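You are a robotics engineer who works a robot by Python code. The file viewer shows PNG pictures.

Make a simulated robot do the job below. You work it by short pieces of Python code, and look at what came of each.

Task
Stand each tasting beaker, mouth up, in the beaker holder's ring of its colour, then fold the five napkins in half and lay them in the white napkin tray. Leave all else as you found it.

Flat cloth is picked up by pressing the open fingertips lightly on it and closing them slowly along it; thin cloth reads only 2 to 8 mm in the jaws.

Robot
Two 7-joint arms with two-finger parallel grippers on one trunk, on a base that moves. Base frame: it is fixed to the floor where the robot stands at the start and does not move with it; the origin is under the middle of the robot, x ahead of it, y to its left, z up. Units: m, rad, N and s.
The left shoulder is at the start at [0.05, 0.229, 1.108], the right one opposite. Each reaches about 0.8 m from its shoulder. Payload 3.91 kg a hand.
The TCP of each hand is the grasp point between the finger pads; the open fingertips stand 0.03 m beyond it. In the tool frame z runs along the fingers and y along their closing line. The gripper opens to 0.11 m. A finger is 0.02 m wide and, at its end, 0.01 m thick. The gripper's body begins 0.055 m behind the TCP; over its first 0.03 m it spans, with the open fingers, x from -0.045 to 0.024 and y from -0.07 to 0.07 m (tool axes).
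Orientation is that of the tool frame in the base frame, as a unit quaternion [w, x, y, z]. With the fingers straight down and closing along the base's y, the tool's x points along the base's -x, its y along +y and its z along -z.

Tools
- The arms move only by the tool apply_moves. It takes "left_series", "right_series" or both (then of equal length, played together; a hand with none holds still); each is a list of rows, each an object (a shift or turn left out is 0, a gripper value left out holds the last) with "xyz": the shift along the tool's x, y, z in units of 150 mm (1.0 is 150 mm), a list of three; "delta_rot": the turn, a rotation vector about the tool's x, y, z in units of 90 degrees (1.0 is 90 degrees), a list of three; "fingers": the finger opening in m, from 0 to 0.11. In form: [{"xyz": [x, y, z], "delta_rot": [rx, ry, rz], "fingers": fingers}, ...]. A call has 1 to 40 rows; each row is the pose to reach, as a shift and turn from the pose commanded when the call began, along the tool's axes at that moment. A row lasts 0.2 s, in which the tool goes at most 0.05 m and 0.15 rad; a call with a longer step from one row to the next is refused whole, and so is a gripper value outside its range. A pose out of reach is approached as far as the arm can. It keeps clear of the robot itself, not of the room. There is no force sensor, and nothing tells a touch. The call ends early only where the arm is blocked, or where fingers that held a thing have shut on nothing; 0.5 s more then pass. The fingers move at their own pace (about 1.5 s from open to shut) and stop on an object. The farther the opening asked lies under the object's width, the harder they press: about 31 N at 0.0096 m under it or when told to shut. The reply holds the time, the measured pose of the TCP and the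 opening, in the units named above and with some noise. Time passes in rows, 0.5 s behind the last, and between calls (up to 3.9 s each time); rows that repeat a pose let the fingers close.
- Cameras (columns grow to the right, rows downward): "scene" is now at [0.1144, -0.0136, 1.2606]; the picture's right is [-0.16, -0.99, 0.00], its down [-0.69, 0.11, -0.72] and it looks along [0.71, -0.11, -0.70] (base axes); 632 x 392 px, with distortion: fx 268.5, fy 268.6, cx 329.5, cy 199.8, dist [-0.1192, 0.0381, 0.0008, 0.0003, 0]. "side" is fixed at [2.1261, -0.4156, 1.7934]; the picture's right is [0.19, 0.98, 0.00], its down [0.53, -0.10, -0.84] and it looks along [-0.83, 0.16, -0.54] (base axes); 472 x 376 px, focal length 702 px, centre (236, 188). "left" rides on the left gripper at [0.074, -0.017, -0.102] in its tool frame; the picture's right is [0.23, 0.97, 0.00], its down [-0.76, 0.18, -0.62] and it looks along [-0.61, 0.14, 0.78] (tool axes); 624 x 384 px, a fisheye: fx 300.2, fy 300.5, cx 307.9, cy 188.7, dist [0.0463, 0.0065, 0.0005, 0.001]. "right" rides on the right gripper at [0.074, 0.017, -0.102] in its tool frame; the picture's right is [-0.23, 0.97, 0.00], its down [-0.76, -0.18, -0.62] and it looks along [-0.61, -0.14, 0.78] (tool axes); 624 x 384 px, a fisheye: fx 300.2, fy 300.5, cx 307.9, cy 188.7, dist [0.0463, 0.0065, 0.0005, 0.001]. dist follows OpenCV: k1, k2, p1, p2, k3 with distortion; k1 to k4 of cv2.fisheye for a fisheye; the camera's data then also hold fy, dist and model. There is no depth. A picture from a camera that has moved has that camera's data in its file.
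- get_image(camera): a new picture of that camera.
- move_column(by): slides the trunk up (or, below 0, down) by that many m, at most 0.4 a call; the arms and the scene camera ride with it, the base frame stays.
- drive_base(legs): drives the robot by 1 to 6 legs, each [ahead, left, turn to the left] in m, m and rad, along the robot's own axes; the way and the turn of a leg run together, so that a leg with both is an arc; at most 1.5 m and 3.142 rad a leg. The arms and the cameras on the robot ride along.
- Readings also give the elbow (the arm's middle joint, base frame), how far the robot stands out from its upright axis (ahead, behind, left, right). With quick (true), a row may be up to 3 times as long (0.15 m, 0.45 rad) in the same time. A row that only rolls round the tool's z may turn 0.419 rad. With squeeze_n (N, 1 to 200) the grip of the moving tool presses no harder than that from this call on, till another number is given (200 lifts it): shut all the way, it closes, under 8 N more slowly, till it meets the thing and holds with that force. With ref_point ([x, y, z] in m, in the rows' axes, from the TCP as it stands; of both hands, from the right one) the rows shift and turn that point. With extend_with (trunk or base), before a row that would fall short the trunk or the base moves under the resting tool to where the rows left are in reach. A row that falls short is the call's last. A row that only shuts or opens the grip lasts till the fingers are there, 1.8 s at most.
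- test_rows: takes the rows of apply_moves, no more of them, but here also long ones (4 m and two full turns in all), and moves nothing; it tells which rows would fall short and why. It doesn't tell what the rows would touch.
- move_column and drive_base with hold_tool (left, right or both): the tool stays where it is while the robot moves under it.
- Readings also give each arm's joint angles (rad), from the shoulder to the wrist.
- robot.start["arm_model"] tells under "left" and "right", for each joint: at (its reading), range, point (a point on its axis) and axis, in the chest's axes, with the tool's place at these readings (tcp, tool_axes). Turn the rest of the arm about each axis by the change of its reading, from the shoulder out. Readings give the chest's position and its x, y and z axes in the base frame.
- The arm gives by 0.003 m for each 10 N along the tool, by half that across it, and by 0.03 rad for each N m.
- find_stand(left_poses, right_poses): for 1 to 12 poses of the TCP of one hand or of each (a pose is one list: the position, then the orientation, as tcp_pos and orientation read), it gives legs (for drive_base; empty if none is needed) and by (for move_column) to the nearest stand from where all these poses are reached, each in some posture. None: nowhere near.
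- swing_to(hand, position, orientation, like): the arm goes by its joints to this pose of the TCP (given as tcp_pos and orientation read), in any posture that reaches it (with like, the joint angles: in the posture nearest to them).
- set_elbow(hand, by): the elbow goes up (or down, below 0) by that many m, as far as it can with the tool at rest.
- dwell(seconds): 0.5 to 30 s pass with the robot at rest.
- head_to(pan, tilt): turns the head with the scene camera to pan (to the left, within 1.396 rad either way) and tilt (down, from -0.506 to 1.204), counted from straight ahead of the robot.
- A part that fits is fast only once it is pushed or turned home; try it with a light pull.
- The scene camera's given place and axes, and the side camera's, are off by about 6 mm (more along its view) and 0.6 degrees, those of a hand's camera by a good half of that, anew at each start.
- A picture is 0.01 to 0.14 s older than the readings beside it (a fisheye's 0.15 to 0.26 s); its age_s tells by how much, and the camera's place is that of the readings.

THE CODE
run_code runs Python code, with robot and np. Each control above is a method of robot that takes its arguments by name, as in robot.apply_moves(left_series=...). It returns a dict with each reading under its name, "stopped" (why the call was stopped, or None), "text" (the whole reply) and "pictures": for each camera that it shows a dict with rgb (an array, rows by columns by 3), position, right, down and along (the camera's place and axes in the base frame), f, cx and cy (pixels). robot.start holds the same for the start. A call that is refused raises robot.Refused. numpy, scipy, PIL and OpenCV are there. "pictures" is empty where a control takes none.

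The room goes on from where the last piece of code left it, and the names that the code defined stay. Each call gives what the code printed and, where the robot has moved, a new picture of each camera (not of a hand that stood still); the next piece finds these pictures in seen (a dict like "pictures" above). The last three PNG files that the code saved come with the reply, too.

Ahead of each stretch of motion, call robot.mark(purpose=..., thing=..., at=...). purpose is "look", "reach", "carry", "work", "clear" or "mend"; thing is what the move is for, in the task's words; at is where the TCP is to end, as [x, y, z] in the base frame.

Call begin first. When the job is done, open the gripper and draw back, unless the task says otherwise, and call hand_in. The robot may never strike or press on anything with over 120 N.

Request:
begin()

```text
The code runs in /workdir/runs/start0.
clock: 0.0
left_tcp_pos: [0.3342, 0.1104, 0.9957]
left_orientation: [0.0, 0.0, 1.0, 0.004]
left_grip_width: 0.11
left_joint angles: [1.686, 0.667, -1.412, 2.178, 1.778, -1.714, 1.534]
left_elbow: [0.3039, 0.405, 1.1411]
right_tcp_pos: [0.3604, -0.2114, 1.0155]
right_orientation: [0.004, 0.002, 1.0, 0.003]
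right_grip_width: 0.11
right_joint angles: [1.843, 1.0, -1.534, 2.154, -1.302, 1.7, -1.962]
right_elbow: [0.227, -0.4791, 1.1588]
trunk travel left (down, up): [-0.328, 0.175]
robot x, y, heading: [-0.002, -0.0028, -0.004]
stands out: [0.4, 0.3, 0.47, 0.54]
chest position: [-0.0001, 0.0, 1.1081]
chest axes: [[1.0, 0.0, 0.0], [0.0, 1.0, 0.0], [0.0, 0.0, 1.0]]
head pan, tilt: [-0.157, 0.771]
at 0 s; pictures: scene, right, left, side
```

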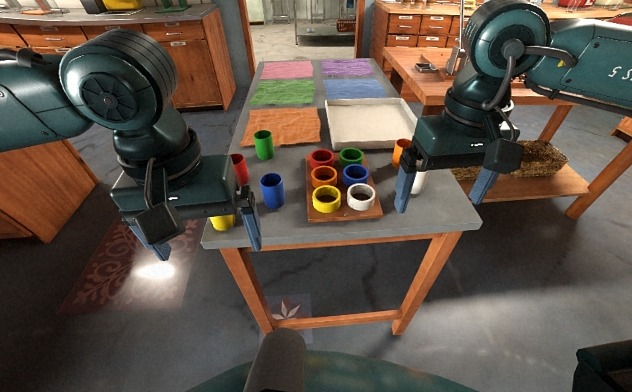

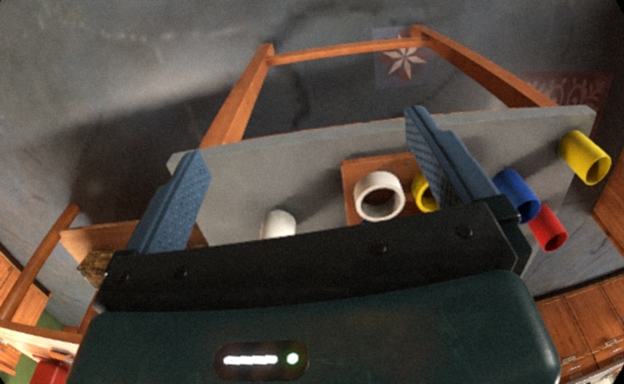

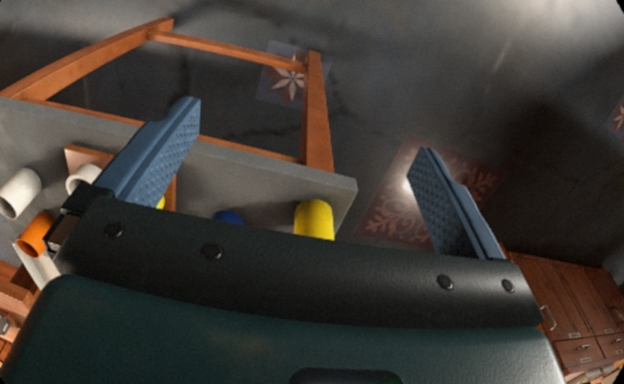

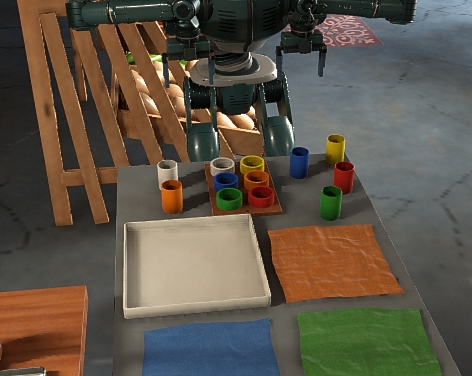

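```python
import cv2, json
from PIL import Image
s=robot.start
print({k:(v if k not in('pictures','text') else None) for k,v in s.items()})
for n,p in s['pictures'].items():
    print(n,{k:v for k,v in p.items() if k!='rgb'})
def up(p,name,box=None,k=3):
    im=p['rgb'] if isinstance(p,dict) else p
    if box: im=im[box[1]:box[3],box[0]:box[2]]
    Image.fromarray(cv2.resize(np.ascontiguousarray(im),None,fx=k,fy=k,interpolation=cv2.INTER_CUBIC)).save(name)
up(s['pictures']['scene'],'a.png',(190,40,500,270),4)
up(s['pictures']['side'],'b.png',(90,110,472,376),3)
```

```text
{'stopped': None, 'text': None, 'clock': 0.0, 'left_tcp_pos': [0.3342, 0.1104, 0.9957], 'left_orientation': [0.0, 0.0, 1.0, 0.004], 'left_grip_width': 0.11, 'left_joint angles': [1.686, 0.667, -1.412, 2.178, 1.778, -1.714, 1.534], 'left_elbow': [0.3039, 0.405, 1.1411], 'right_tcp_pos': [0.3604, -0.2114, 1.0155], 'right_orientation': [0.004, 0.002, 1.0, 0.003], 'right_grip_width': 0.11, 'right_joint angles': [1.843, 1.0, -1.534, 2.154, -1.302, 1.7, -1.962], 'right_elbow': [0.227, -0.4791, 1.1588], 'trunk travel left (down, up)': [-0.328, 0.175], 'robot x, y, heading': [-0.002, -0.0028, -0.004], 'stands out': [0.4, 0.3, 0.47, 0.54], 'chest position': [-0.0001, 0.0, 1.1081], 'chest axes': [[1.0, 0.0, 0.0], [0.0, 1.0, 0.0], [0.0, 0.0, 1.0]], 'head pan, tilt': [-0.157, 0.771], 'pictures': None, 'arm_model': {'left': {'at': [1.68651, 0.66584, -1.41127, 2.17869, 1.77919, -1.71339, 1.53467], 'range': [[-1.15192, 2.96706], [-0.40143, 2.56563], [-2.56563, 2.56563], [0.03491, 2.51327], [-2.86234, 2.86234], [-2.00713, 2.00713], [-3.00197, 3.00197]], 'point': [[0.05, 0.1646, 0.0], [0.05, 0.229, 0.0], [0.1226, 0.2865, 0.0084], [0.3039, 0.405, 0.0327], [0.3269, 0.3112, 0.0498], [0.3343, 0.1092, 0.0774], [0.3343, 0.1096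, 0.0224]], 'axis': [[0.0, -1.0, 0.0], [-0.1155, 0.0, 0.9933], [-0.7811, -0.6178, -0.0908], [0.2114, -0.1249, -0.9694], [-0.0361, 0.9901, -0.1354], [-0.9993, -0.0365, 0.0001], [0.0003, -0.0067, 1.0]], 'slides': [False, False, False, False, False, False, False], 'tcp': [0.3342, 0.1105, -0.1126], 'tool_axes': [[-1.0, -0.0003, 0.0003], [-0.0003, 1.0, 0.0067], [-0.0003, 0.0067, -1.0]]}, 'right': {'at': [1.84377, 0.9992, -1.53362, 2.15391, -1.30271, 1.70065, -1.96088], 'range': [[-1.15192, 2.96706], [-0.40143, 2.56563], [-2.56563, 2.56563], [0.03491, 2.51327], [-2.86234, 2.86234], [-2.00713, 2.00713], [-3.00197, 3.00197]], 'point': [[0.05, -0.1646, 0.0], [0.05, -0.229, 0.0], [0.0984, -0.3072, 0.0136], [0.2275, -0.4789, 0.0505], [0.2815, -0.3992, 0.0691], [0.3591, -0.2127, 0.0974], [0.3595, -0.2123, 0.0424]], 'axis': [[0.0, -1.0, 0.0], [0.2696, 0.0, -0.963], [0.5209, -0.841, 0.1459], [-0.2995, -0.0201, 0.9539], [0.3804, 0.9144, 0.1387], [-0.9231, 0.3846, -0.004], [0.0072, 0.007, -0.9999]], 'slides': [False, False, False, False, False, False, False], 'tcp': [0.3605, -0.2114, -0.0926], 'tool_axes': [[-1.0, 0.0047, -0.0072], [0.0046, 1.0, 0.007], [0.0072, 0.007, -0.9999]]}}}
scene {'position': array([ 0.1144, -0.0136,  1.2606]), 'right': array([-0.1571, -0.9876,  0.    ]), 'down': array([-0.6879,  0.1094, -0.7175]), 'along': array([ 0.7086, -0.1127, -0.6966]), 'f': 268.5, 'cx': 329.5, 'cy': 199.8, 'fy': 268.6, 'dist': array([-0.1192,  0.0381,  0.0008,  0.0003,  0.    ]), 'model': 'radial', 'age_s': 0.024}
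right {'position': array([ 0.2856, -0.1947,  1.1158]), 'right': array([0.2304, 0.973 , 0.0092]), 'down': array([ 0.7558, -0.1849,  0.6281]), 'along': array([ 0.6128, -0.1379, -0.7781]), 'f': 300.2, 'cx': 307.9, 'cy': 188.7, 'fy': 300.5, 'dist': array([0.0463, 0.0065, 0.0005, 0.001 ]), 'model': 'fisheye', 'age_s': 0.179}
left {'position': array([0.2615, 0.0922, 1.0985]), 'right': array([-0.2286,  0.9735,  0.0069]), 'down': array([0.761 , 0.1743, 0.6248]), 'along': array([ 0.6071,  0.1481, -0.7807]), 'f': 300.2, 'cx': 307.9, 'cy': 188.7, 'fy': 300.5, 'dist': array([0.0463, 0.0065, 0.0005, 0.001 ]), 'model': 'fisheye', 'age_s': 0.191}
side {'position': array([ 2.1261, -0.4156,  1.7934]), 'right': array([0.1904, 0.9817, 0.    ]), 'down': array([ 0.5318, -0.1032, -0.8406]), 'along': array([-0.8252,  0.1601, -0.5417]), 'f': 701.6, 'cx': 236.0, 'cy': 188.0, 'age_s': 0.037}
at 0 s; pictures: a.png, b.png
```

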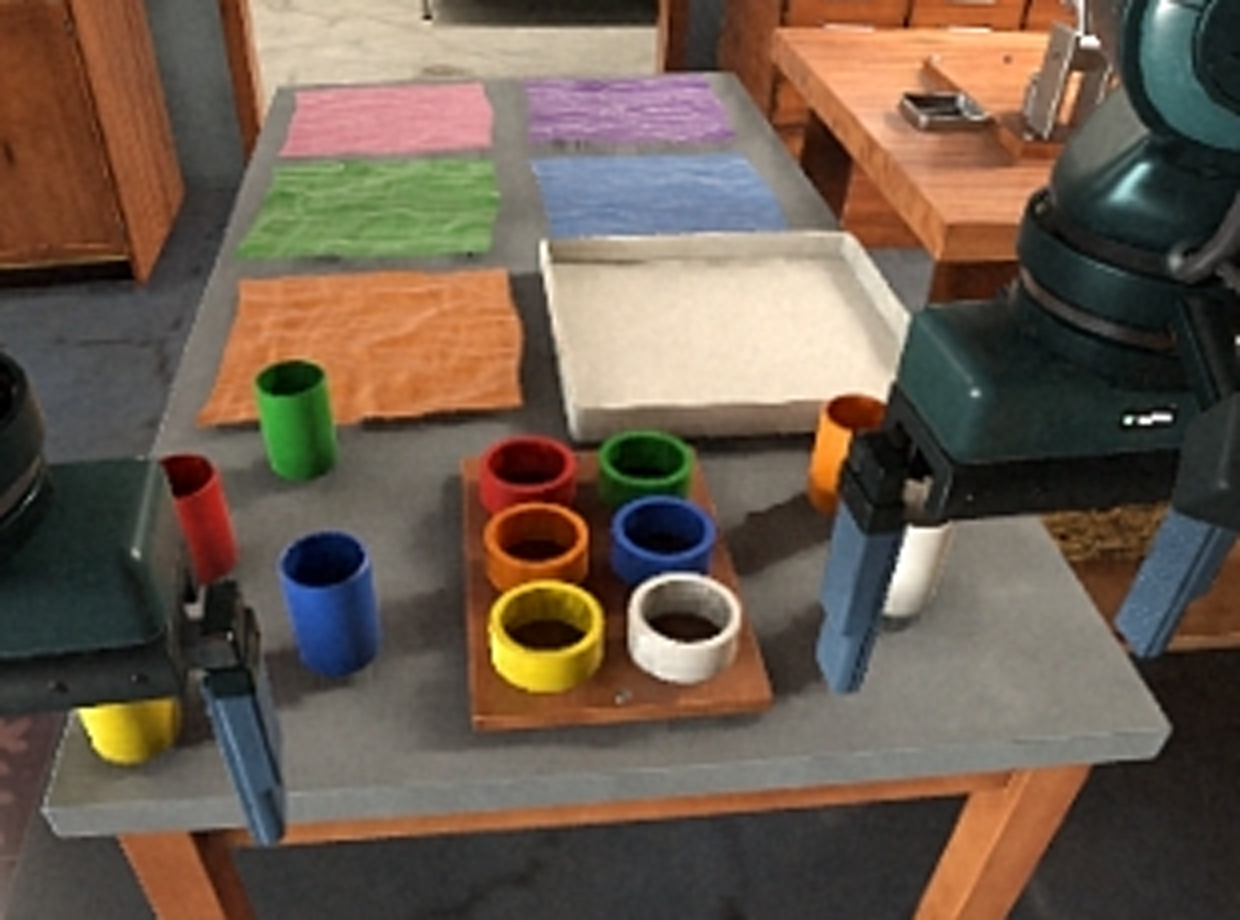

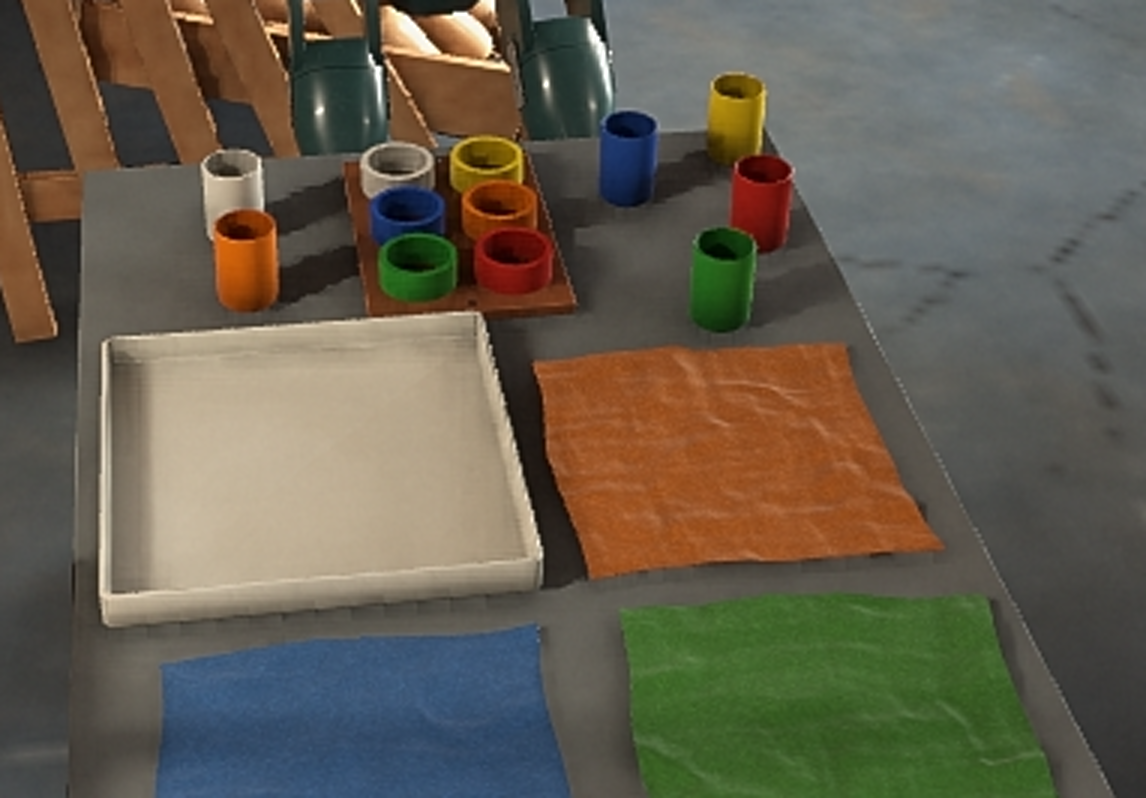

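```python
from scipy.spatial.transform import Rotation as Rot, Slerp
from scipy.optimize import least_squares
def camR(p): return np.array([p['right'],p['down'],p['along']],float)
def orth(M):
    u,_,vt=np.linalg.svd(M); return u@vt
def Kmat(p): return np.array([[p['f'],0,p['cx']],[0,p.get('fy',p['f']),p['cy']],[0,0,1.]])
def proj(p,X):
    X=np.atleast_2d(np.array(X,float)); c=(X-p['position'])@orth(camR(p)).T
    K=Kmat(p); m=p.get('model')
    if m=='fisheye':
        r=np.hypot(c[:,0],c[:,1]); th=np.arctan2(r,c[:,2]); k=p['dist']
        td=th*(1+k[0]*th**2+k[1]*th**4+k[2]*th**6+k[3]*th**8)
        xy=c[:,:2]/np.maximum(r,1e-12)[:,None]*td[:,None]
    else:
        xy=c[:,:2]/c[:,2:]
        if m=='radial':
            k1,k2,p1,p2,k3=p['dist']; x,y=xy[:,0].copy(),xy[:,1].copy(); r2=x*x+y*y
            f=1+k1*r2+k2*r2**2+k3*r2**3
            xy=np.c_[x*f+2*p1*x*y+p2*(r2+2*x*x), y*f+p1*(r2+2*y*y)+2*p2*x*y]
    return xy*[K[0,0],K[1,1]]+[K[0,2],K[1,2]]
def ray(p,uv):
    uv=np.atleast_2d(np.array(uv,float)); K=Kmat(p); m=p.get('model')
    xy=(uv-[K[0,2],K[1,2]])/[K[0,0],K[1,1]]
    if m=='fisheye':
        td=np.hypot(*xy.T); th=td.copy(); k=p['dist']
        for i in range(30): th=td/(1+k[0]*th**2+k[1]*th**4+k[2]*th**6+k[3]*th**8)
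        d=np.c_[xy/np.maximum(td,1e-12)[:,None]*np.sin(th)[:,None],np.cos(th)]
    else:
        if m=='radial':
            xy=cv2.undistortPointsIter(uv.reshape(-1,1,2),K,np.array(p['dist']),None,None,(3,100,1e-10)).reshape(-1,2)
        d=np.c_[xy,np.ones(len(xy))]
    d=d@orth(camR(p)); return d/np.linalg.norm(d,axis=1)[:,None]
def onz(p,uv,z):
    d=ray(p,uv); t=(z-p['position'][2])/d[:,2]; return p['position']+d*t[:,None]
def tri(obs):
    A=np.zeros((3,3));b=np.zeros(3)
    for p,uv in obs:
        d=ray(p,uv)[0]; M=np.eye(3)-np.outer(d,d); A+=M;b+=M@p['position']
    X=np.linalg.solve(A,b)
    return X,[np.round(proj(p,X)[0]-uv,1) for p,uv in obs]
np.set_printoptions(precision=4,suppress=True,linewidth=150)
P0=s['pictures']
def grid(p,name,box,k=8,step=10,pts=None):
    im=p['rgb'][box[1]:box[3],box[0]:box[2]]
    im=cv2.resize(np.ascontiguousarray(im),None,fx=k,fy=k,interpolation=cv2.INTER_CUBIC)
    f=lambda u,v:(int(round((u-box[0]+.5)*k-.5)),int(round((v-box[1]+.5)*k-.5)))
    for u in range((box[0]//step+1)*step,box[2],step):
        x,_=f(u,0); cv2.line(im,(x,0),(x,8),(255,255,0),1); cv2.putText(im,str(u),(x-12,20),0,0.4,(255,255,0),1)
    for v in range((box[1]//step+1)*step,box[3],step):
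        _,y=f(0,v); cv2.line(im,(0,y),(8,y),(255,255,0),1); cv2.putText(im,str(v),(10,y+4),0,0.4,(255,255,0),1)
    if pts is not None:
        for u,v in pts:
            if np.isfinite(u) and abs(u)<1e4 and abs(v)<1e4: cv2.circle(im,f(u,v),1,(255,0,255),-1)
    Image.fromarray(im).save(name)
# uv from zoomed pictures
def A(x,y): return np.array([190+(x+.5)/4-.5,40+(y+.5)/4-.5])
def B(x,y): return np.array([90+(x+.5)/3-.5,110+(y+.5)/3-.5])
pairs={'green top':(A(291,378),B(725,243)),'blue top':(A(325,558),B(629,125)),
'ring red':(A(528,459),B(513,244)),'ring green':(A(646,453),B(418,250)),'ring orange':(A(536,530),B(499,197)),'ring blue':(A(663,523),B(407,203)),
'ring yellow':(A(546,610),B(486,152)),'ring white':(A(684,603),B(397,157)),
'holder NL':(A(473,712),B(523,157)),'holder FL':(A(461,459),B(575,303)),'holder NR':(A(772,695),B(346,165)),
'tray NL':(A(569,412),B(481,313)),'tray FL':(A(541,240),B(542,561)),'tray FR':(A(848,232),B(101,598)),
'on NL':(A(197,424),B(847,344)),'on NR':(A(523,405),B(533,361)),'on FL':(A(241,280),B(944,548)),'on FR':(A(507,269),B(589,578)),
'gn NL':(A(238,257),B(991,597)),'gn NR':(A(491,251),B(620,609)),'tab NR':(A(1171,724),B(84,172)),'tab NL':(A(44,808),B(765,130))}
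for k,(a,b) in pairs.items():
    print(k,*tri([(P0['scene'],a),(P0['side'],b)]))
grid(P0['right'],'a.png',(230,90,624,280),3,20)
grid(P0['left'],'b.png',(0,90,394,280),3,20)
```

```text
green top [0.7916 0.0714 0.8803] [array([-1.3, -0.4]), array([-1.5,  0.5])]
blue top [0.5911 0.0473 0.8784] [array([-1.7, -0.3]), array([-1.4,  0.4])]
ring red [ 0.7111 -0.0831  0.8482] [array([-1.5, -0.1]), array([-1.6,  0.1])]
ring green [ 0.7046 -0.162   0.8487] [array([-1.7,  0. ]), array([-1.8, -0.1])]
ring orange [ 0.6354 -0.078   0.8472] [array([-1.5, -0.1]), array([-1.4,  0.1])]
ring blue [ 0.6292 -0.1569  0.8474] [array([-1.6,  0. ]), array([-1.5, -0.1])]
ring yellow [ 0.5608 -0.0733  0.8481] [array([-1.5, -0.1]), array([-1.3,  0.1])]
ring white [ 0.5537 -0.1519  0.8483] [array([-1.6,  0. ]), array([-1.4, -0.1])]
holder NL [ 0.5201 -0.0276  0.8141] [array([-0.7, -0.1]), array([-0.5,  0.1])]
holder FL [ 0.7623 -0.0415  0.8182] [array([-1.1, -0.1]), array([-1.3,  0.2])]
holder NR [ 0.5042 -0.192   0.8164] [array([-2.4,  0.1]), array([-1.9, -0.4])]
tray NL [ 0.7847 -0.1243  0.8352] [array([-1., -0.]), array([-1.2,  0. ])]
tray FL [ 1.0833 -0.1463  0.8385] [array([-1. , -0.1]), array([-1.8,  0.1])]
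tray FR [ 1.06   -0.4415  0.8381] [array([-1.3,  0.3]), array([-2.4, -0.8])]
on NL [0.8542 0.1574 0.8133] [array([-1.3, -0.4]), array([-1.6,  0.7])]
on NR [ 0.8306 -0.0941  0.8164] [array([-1.5, -0.1]), array([-2. ,  0.2])]
on FL [1.1004 0.1381 0.8158] [array([-0.9, -0.3]), array([-1.5,  0.7])]
on FR [ 1.0795 -0.1122  0.8137] [array([-1.1, -0.1]), array([-2.1,  0.2])]
gn NL [1.155  0.1469 0.8166] [array([-1.4, -0.5]), array([-2.6,  1.2])]
gn NR [ 1.1165 -0.1007  0.8167] [array([-1.2, -0.2]), array([-2.3,  0.3])]
tab NR [ 0.4521 -0.4234  0.8059] [array([-1.8,  0.4]), array([-1.3, -0.7])]
tab NL [0.4972 0.211  0.8023] [array([-1. , -0.2]), array([-0.7,  0.4])]
at 0 s; pictures: a.png, b.png
```

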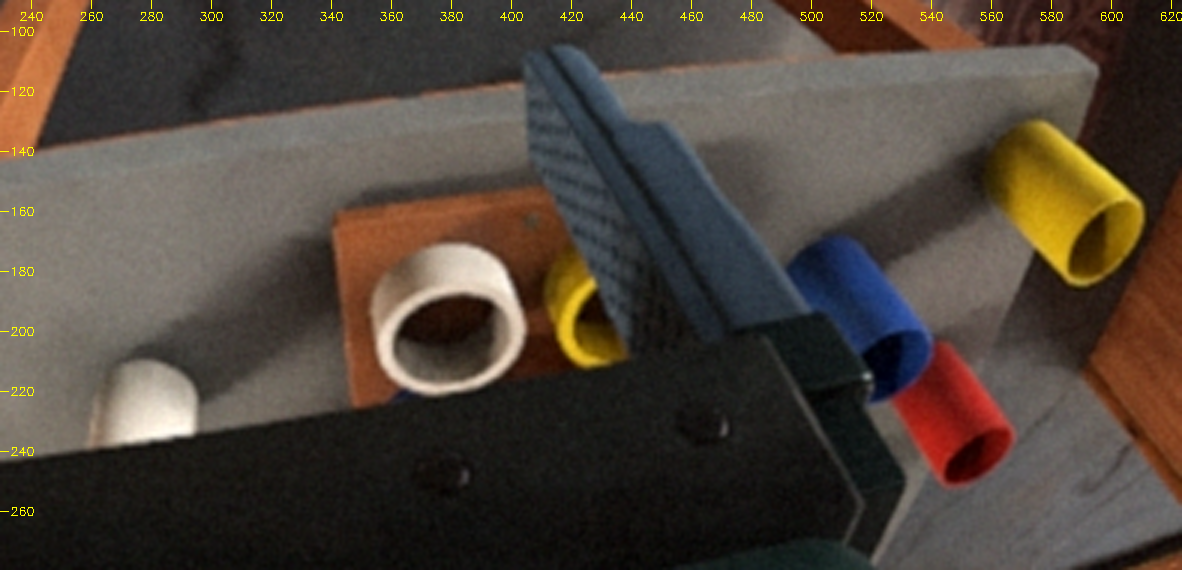

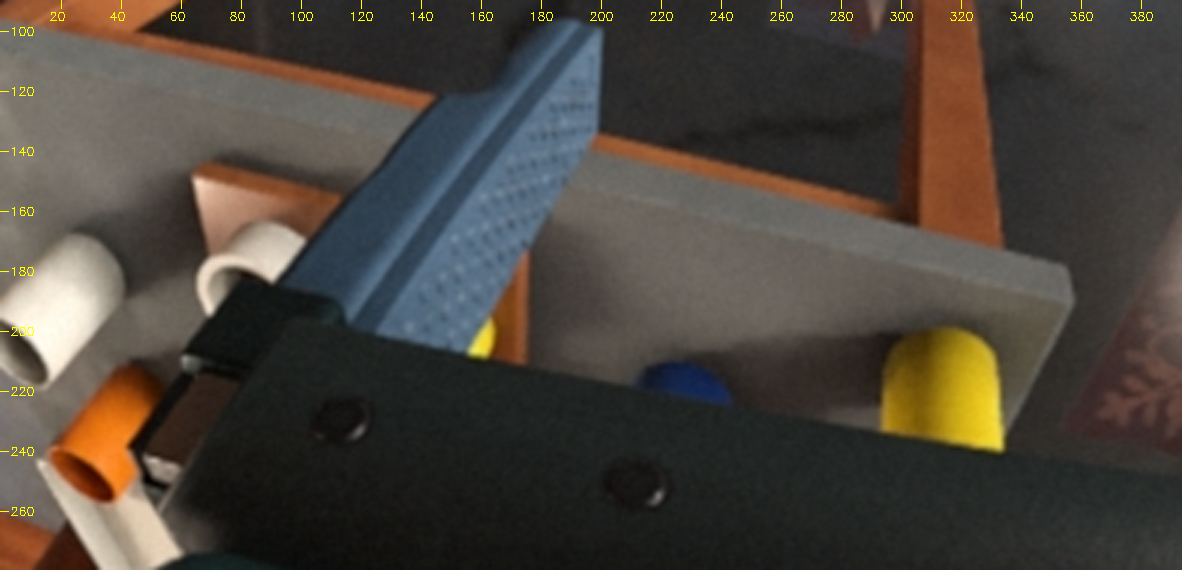

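```python
grid(P0['scene'],'a.png',(230,120,400,230),7,10)
grid(P0['side'],'b.png',(150,128,360,226),6,10)
sc=P0['scene']; sd=P0['side']
for z in(0.2,0.25,0.3,0.35): print('base front',z,onz(sc,[(315,350),(400,363),(480,390),(190,390)],z).round(3).tolist())
print('table far',onz(sc,[A(275,88),A(732,73)],0.805))
print('napkins',onz(sc,[A(283,160),A(497,158),A(281,155),A(491,148),A(296,88),A(483,84),A(528,146),A(736,142),A(526,80),A(704,78),A(530,159),A(740,154)],0.808))
print('wood table corner',tri([(sc,A(945,228)),(sd,(86,287))]))
print('wood table',onz(sc,[A(945,228),A(773,30),(632,85)],0.8))
print('floor pts',onz(sc,[(227,110),(50,240),(100,182),(570,217),(268,335),(398,333)],0))
```

```text
base front 0.2 [[0.419, -0.008, 0.2], [0.323, -0.303, 0.2], [0.187, -0.548, 0.2], [0.345, 0.435, 0.2]]
base front 0.25 [[0.404, -0.008, 0.25], [0.313, -0.29, 0.25], [0.184, -0.523, 0.25], [0.334, 0.413, 0.25]]
base front 0.3 [[0.39, -0.008, 0.3], [0.303, -0.276, 0.3], [0.18, -0.498, 0.3], [0.323, 0.392, 0.3]]
base front 0.35 [[0.376, -0.009, 0.35], [0.293, -0.262, 0.35], [0.177, -0.473, 0.35], [0.312, 0.371, 0.35]]
table far [[ 1.7498  0.1339  0.805 ]
 [ 1.7067 -0.5202  0.805 ]]
napkins [[ 1.4397  0.1097  0.808 ]
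 [ 1.3946 -0.1424  0.808 ]
 [ 1.4579  0.1128  0.808 ]
 [ 1.4303 -0.1392  0.808 ]
 [ 1.7314  0.1033  0.808 ]
 [ 1.6931 -0.1565  0.808 ]
 [ 1.4296 -0.1841  0.808 ]
 [ 1.4088 -0.4387  0.808 ]
 [ 1.7015 -0.2181  0.808 ]
 [ 1.6762 -0.4697  0.808 ]
 [ 1.3846 -0.1804  0.808 ]
 [ 1.3669 -0.4315  0.808 ]]
wood table corner (array([ 1.0055, -0.5117,  0.8617]), [array([-1.6,  0.5]), array([-2.7, -1.2])])
wood table [[ 1.1479 -0.5982  0.8   ]
 [ 1.9601 -0.6646  0.8   ]
 [ 1.194  -1.8015  0.8   ]]
floor pts [[ 2.9444  0.6562  0.    ]
 [ 1.3165  1.5933  0.    ]
 [ 1.8814  1.5356  0.    ]
 [ 0.9744 -1.8127  0.    ]
 [ 0.5708  0.1968  0.    ]
 [ 0.486  -0.3893  0.    ]]
at 0 s; pictures: a.png, b.png
```

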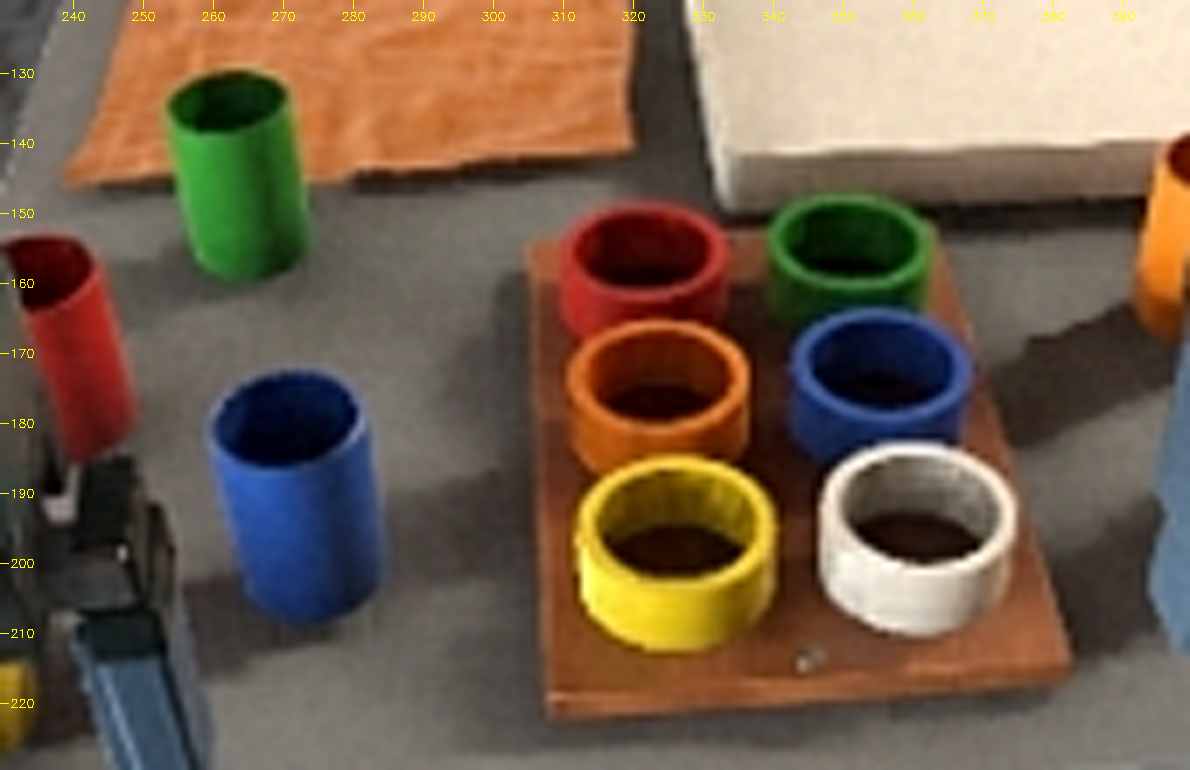

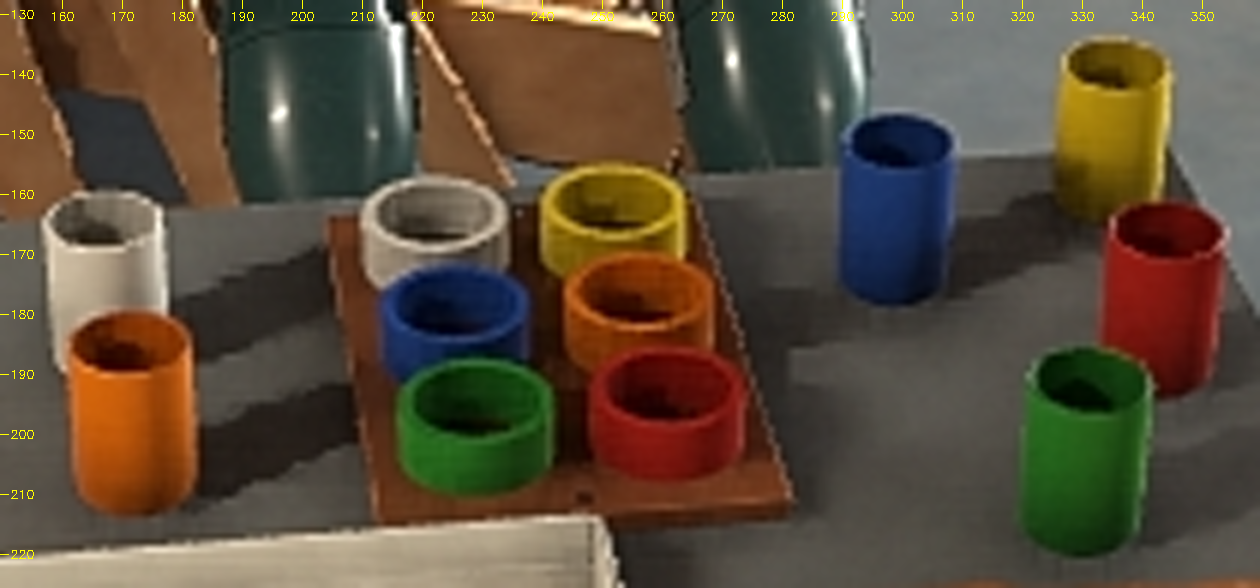

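```python
def Z(o,k): return lambda x,y: np.array([o[0]+(x+.5)/k-.5,o[1]+(y+.5)/k-.5])
S_=Z((230,120),7); D_=Z((150,128),6); R_=Z((230,90),3); L_=Z((0,90),3)
obs=[('scene','b_green',S_(228,101)),('scene','b_blue',S_(287,418)),('scene','r_red',S_(644,247)),('scene','r_green',S_(849,240)),('scene','r_orange',S_(658,374)),('scene','r_blue',S_(880,361)),('scene','r_yellow',S_(676,518)),('scene','r_white',S_(918,504)),
('side','b_white',D_(105,217)),('side','b_orange',D_(131,341)),('side','r_white',D_(435,207)),('side','r_yellow',D_(612,196)),('side','r_blue',D_(455,297)),('side','r_orange',D_(638,286)),('side','r_green',D_(476,394)),('side','r_red',D_(667,383)),
('side','b_blue',D_(900,140)),('side','b_yellow',D_(1115,63)),('side','b_red',D_(1168,228)),('side','b_green',D_(1089,379)),
('right','r_white',R_(449,337)),('right','b_yellow',R_(1106,240)),('right','b_red',R_(979,456)),('right','b_blue',R_(897,366)),
('left','b_orange',L_(82,474)),('left','b_white',L_(19,349)),
('scene','t_NR',A(1171,724)),('side','t_NR',B(84,172)),('scene','t_NL',A(44,808)),('side','t_NL',B(765,130)),('right','t_NL',R_(1098,70)),('left','t_NL',L_(1074,299)),
('scene','h_NR',S_(1071,659)),('side','h_NR',D_(329,218)),('right','h_NR',R_(334,226)),('left','h_NR',L_(192,178)),
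('scene','y_NL',A(569,412)),('side','y_NL',B(481,313)),('scene','y_FL',A(541,240)),('side','y_FL',B(542,561)),('scene','y_FR',A(848,232)),('side','y_FR',B(101,598)),
('scene','n_a',A(197,424)),('side','n_a',B(847,344)),('scene','n_b',A(523,405)),('side','n_b',B(533,361)),('scene','n_c',A(241,280)),('side','n_c',B(944,548)),('scene','n_d',A(507,269)),('side','n_d',B(589,578))]
def corr(p,d):
    q=dict(p); R=orth(camR(p)); # d: shift(3), rot(3) in camera axes
    q['position']=p['position']+d[:3]@R
    R2=Rot.from_rotvec(d[3:]).as_matrix().T@R
    q['right'],q['down'],q['along']=R2; return q
names=sorted({o[1] for o in obs}); cams=['scene','side','right','left']
X0={n:tri([(P0[c],uv) for c,m,uv in obs if m==n])[0] for n in names}
def unpack(x):
    return {c:x[6*i:6*i+6] for i,c in enumerate(cams)},{n:x[24+3*i:27+3*i] for i,n in enumerate(names)}
def res(x):
    C,X=unpack(x); pc={c:corr(P0[c],C[c]) for c in cams}; r=[]
    for c,n,uv in obs: r+=list((proj(pc[c],X[n])[0]-uv)/(0.35 if n[0] in 'br' and c in('scene','side') else 0.7))
    for c in cams:
        sg=np.array([.003,.003,.005,.006,.006,.006]) if c in('scene','side') else np.array([.003,.003,.003,.004,.004,.004])
        r+=list(C[c]/sg)
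    for g in 'brtny':
        z=np.array([X[n][2] for n in names if n[0]==g]); r+=list((z-z.mean())/(0.0003 if g!='n' else 0.002))
    return np.array(r)
sol=least_squares(res,np.r_[np.zeros(24),np.concatenate([X0[n] for n in names])],loss='soft_l1')
CC,XX=unpack(sol.x)
print(CC); 
for n in names: print(n,XX[n])
print(np.sqrt(np.mean(sol.fun**2)))
PC={c:corr(P0[c],CC[c]) for c in cams}
def circ(c,r,n=48,dz=0):
    a=np.linspace(0,2*np.pi,n,endpoint=False); return np.c_[c[0]+r*np.cos(a),c[1]+r*np.sin(a),np.full(n,c[2]+dz)]
pts=np.vstack([circ(XX[n],0.0245) for n in names if n[0]=='b']+[circ(XX[n],0.0245,dz=-0.075) for n in names if n[0]=='b']+[circ(XX[n],r) for n in names if n[0]=='r' for r in(0.027,0.033)])
grid(PC['scene'],'a.png',(230,120,400,230),7,10,proj(PC['scene'],pts))
grid(PC['side'],'b.png',(150,128,360,226),6,10,proj(PC['side'],pts))
grid(PC['right'],'c.png',(330,110,624,260),4,20,proj(PC['right'],pts))
```

```text
{'scene': array([ 0.    ,  0.0039,  0.0004, -0.0091, -0.0025,  0.0007]), 'side': array([-0.0013,  0.0006, -0.0005, -0.0023, -0.0029,  0.0038]), 'right': array([ 0.0039, -0.0009, -0.0013,  0.0008,  0.0052, -0.0098]), 'left': array([-0.0029,  0.0043, -0.0003, -0.0025, -0.0038, -0.0008])}
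b_blue [0.584  0.0475 0.8706]
b_green [0.7846 0.071  0.8706]
b_orange [ 0.6789 -0.3023  0.8705]
b_red [0.6787 0.1388 0.8705]
b_white [ 0.5804 -0.3013  0.8705]
b_yellow [0.5355 0.1614 0.8705]
h_NR [ 0.4987 -0.1947  0.8104]
n_a [0.8473 0.1575 0.8035]
n_b [ 0.8236 -0.0946  0.8055]
n_c [1.093  0.1391 0.8039]
n_d [ 1.0728 -0.1124  0.8029]
r_blue [ 0.6217 -0.1579  0.8378]
r_green [ 0.6971 -0.1629  0.8377]
r_orange [ 0.6275 -0.0789  0.8377]
r_red [ 0.7048 -0.0839  0.8377]
r_white [ 0.5463 -0.1537  0.8378]
r_yellow [ 0.5524 -0.0742  0.8378]
t_NL [0.4918 0.2112 0.7951]
t_NR [ 0.4478 -0.4278  0.7952]
y_FL [ 1.0753 -0.1466  0.8262]
y_FR [ 1.0536 -0.4438  0.8262]
y_NL [ 0.7785 -0.1257  0.8262]
0.5890759787661259
at 0 s; pictures: a.png, b.png, c.png
```

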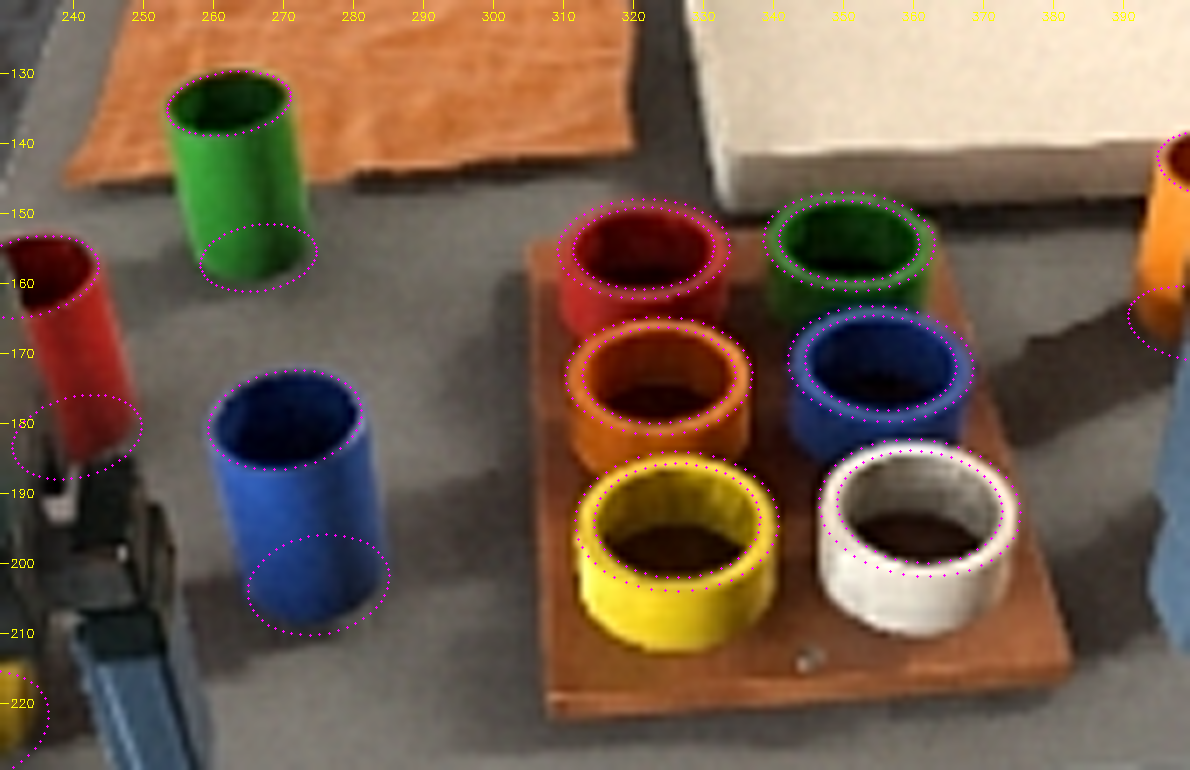

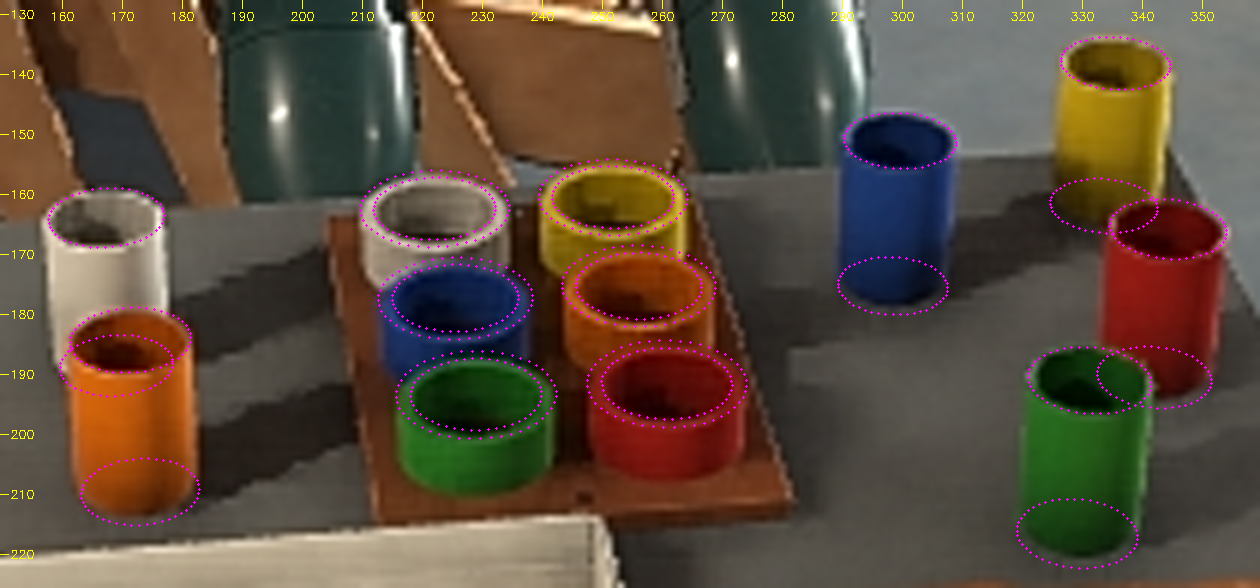

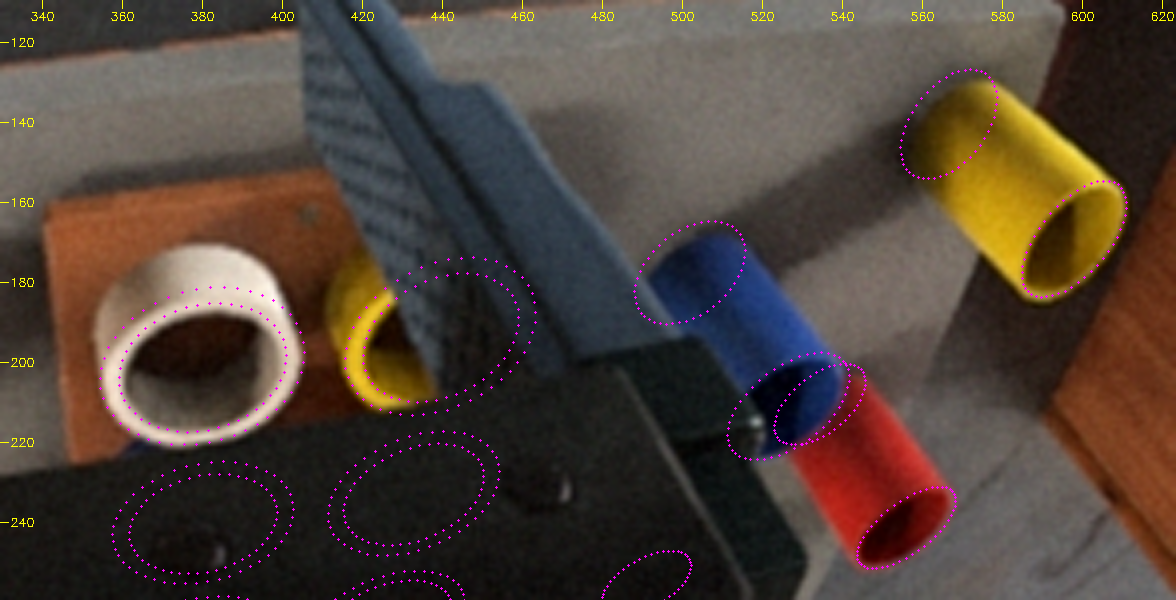

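```python
grid(P0['side'],'a.png',(60,0,420,180),3,20)
im=P0['scene']['rgb'].astype(float)/255
im=(np.clip(im**0.6,0,1)*255).astype(np.uint8)
grid({'rgb':im},'b.png',(120,200,632,392),2,20)
up(P0['scene'],'c.png',None,2)
print(s['text'])
print(robot.find_stand(left_poses=[[0.785,0.071,0.868,0,0,1,0],[0.697,-0.163,0.93,0,0,1,0]],right_poses=[[0.68,-0.30,0.868,0,0,1,0]]))
```

```text
clock: 0.0
left_tcp_pos: [0.3342, 0.1104, 0.9957]
left_orientation: [0.0, 0.0, 1.0, 0.004]
left_grip_width: 0.11
left_joint angles: [1.686, 0.667, -1.412, 2.178, 1.778, -1.714, 1.534]
left_elbow: [0.3039, 0.405, 1.1411]
right_tcp_pos: [0.3604, -0.2114, 1.0155]
right_orientation: [0.004, 0.002, 1.0, 0.003]
right_grip_width: 0.11
right_joint angles: [1.843, 1.0, -1.534, 2.154, -1.302, 1.7, -1.962]
right_elbow: [0.227, -0.4791, 1.1588]
trunk travel left (down, up): [-0.328, 0.175]
robot x, y, heading: [-0.002, -0.0028, -0.004]
stands out: [0.4, 0.3, 0.47, 0.54]
chest position: [-0.0001, 0.0, 1.1081]
chest axes: [[1.0, 0.0, 0.0], [0.0, 1.0, 0.0], [0.0, 0.0, 1.0]]
head pan, tilt: [-0.157, 0.771]
{'stopped': None, 'text': 'legs: [[0.15, -0.15, 0.0], [0.0, 0.0, -0.262]]\nby: 0.0', 'legs': [[0.15, -0.15, 0.0], [0.0, 0.0, -0.262]], 'by': 0.0, 'pictures': {}}
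at 0 s; pictures: scene, side, a.png, b.png, c.png
```

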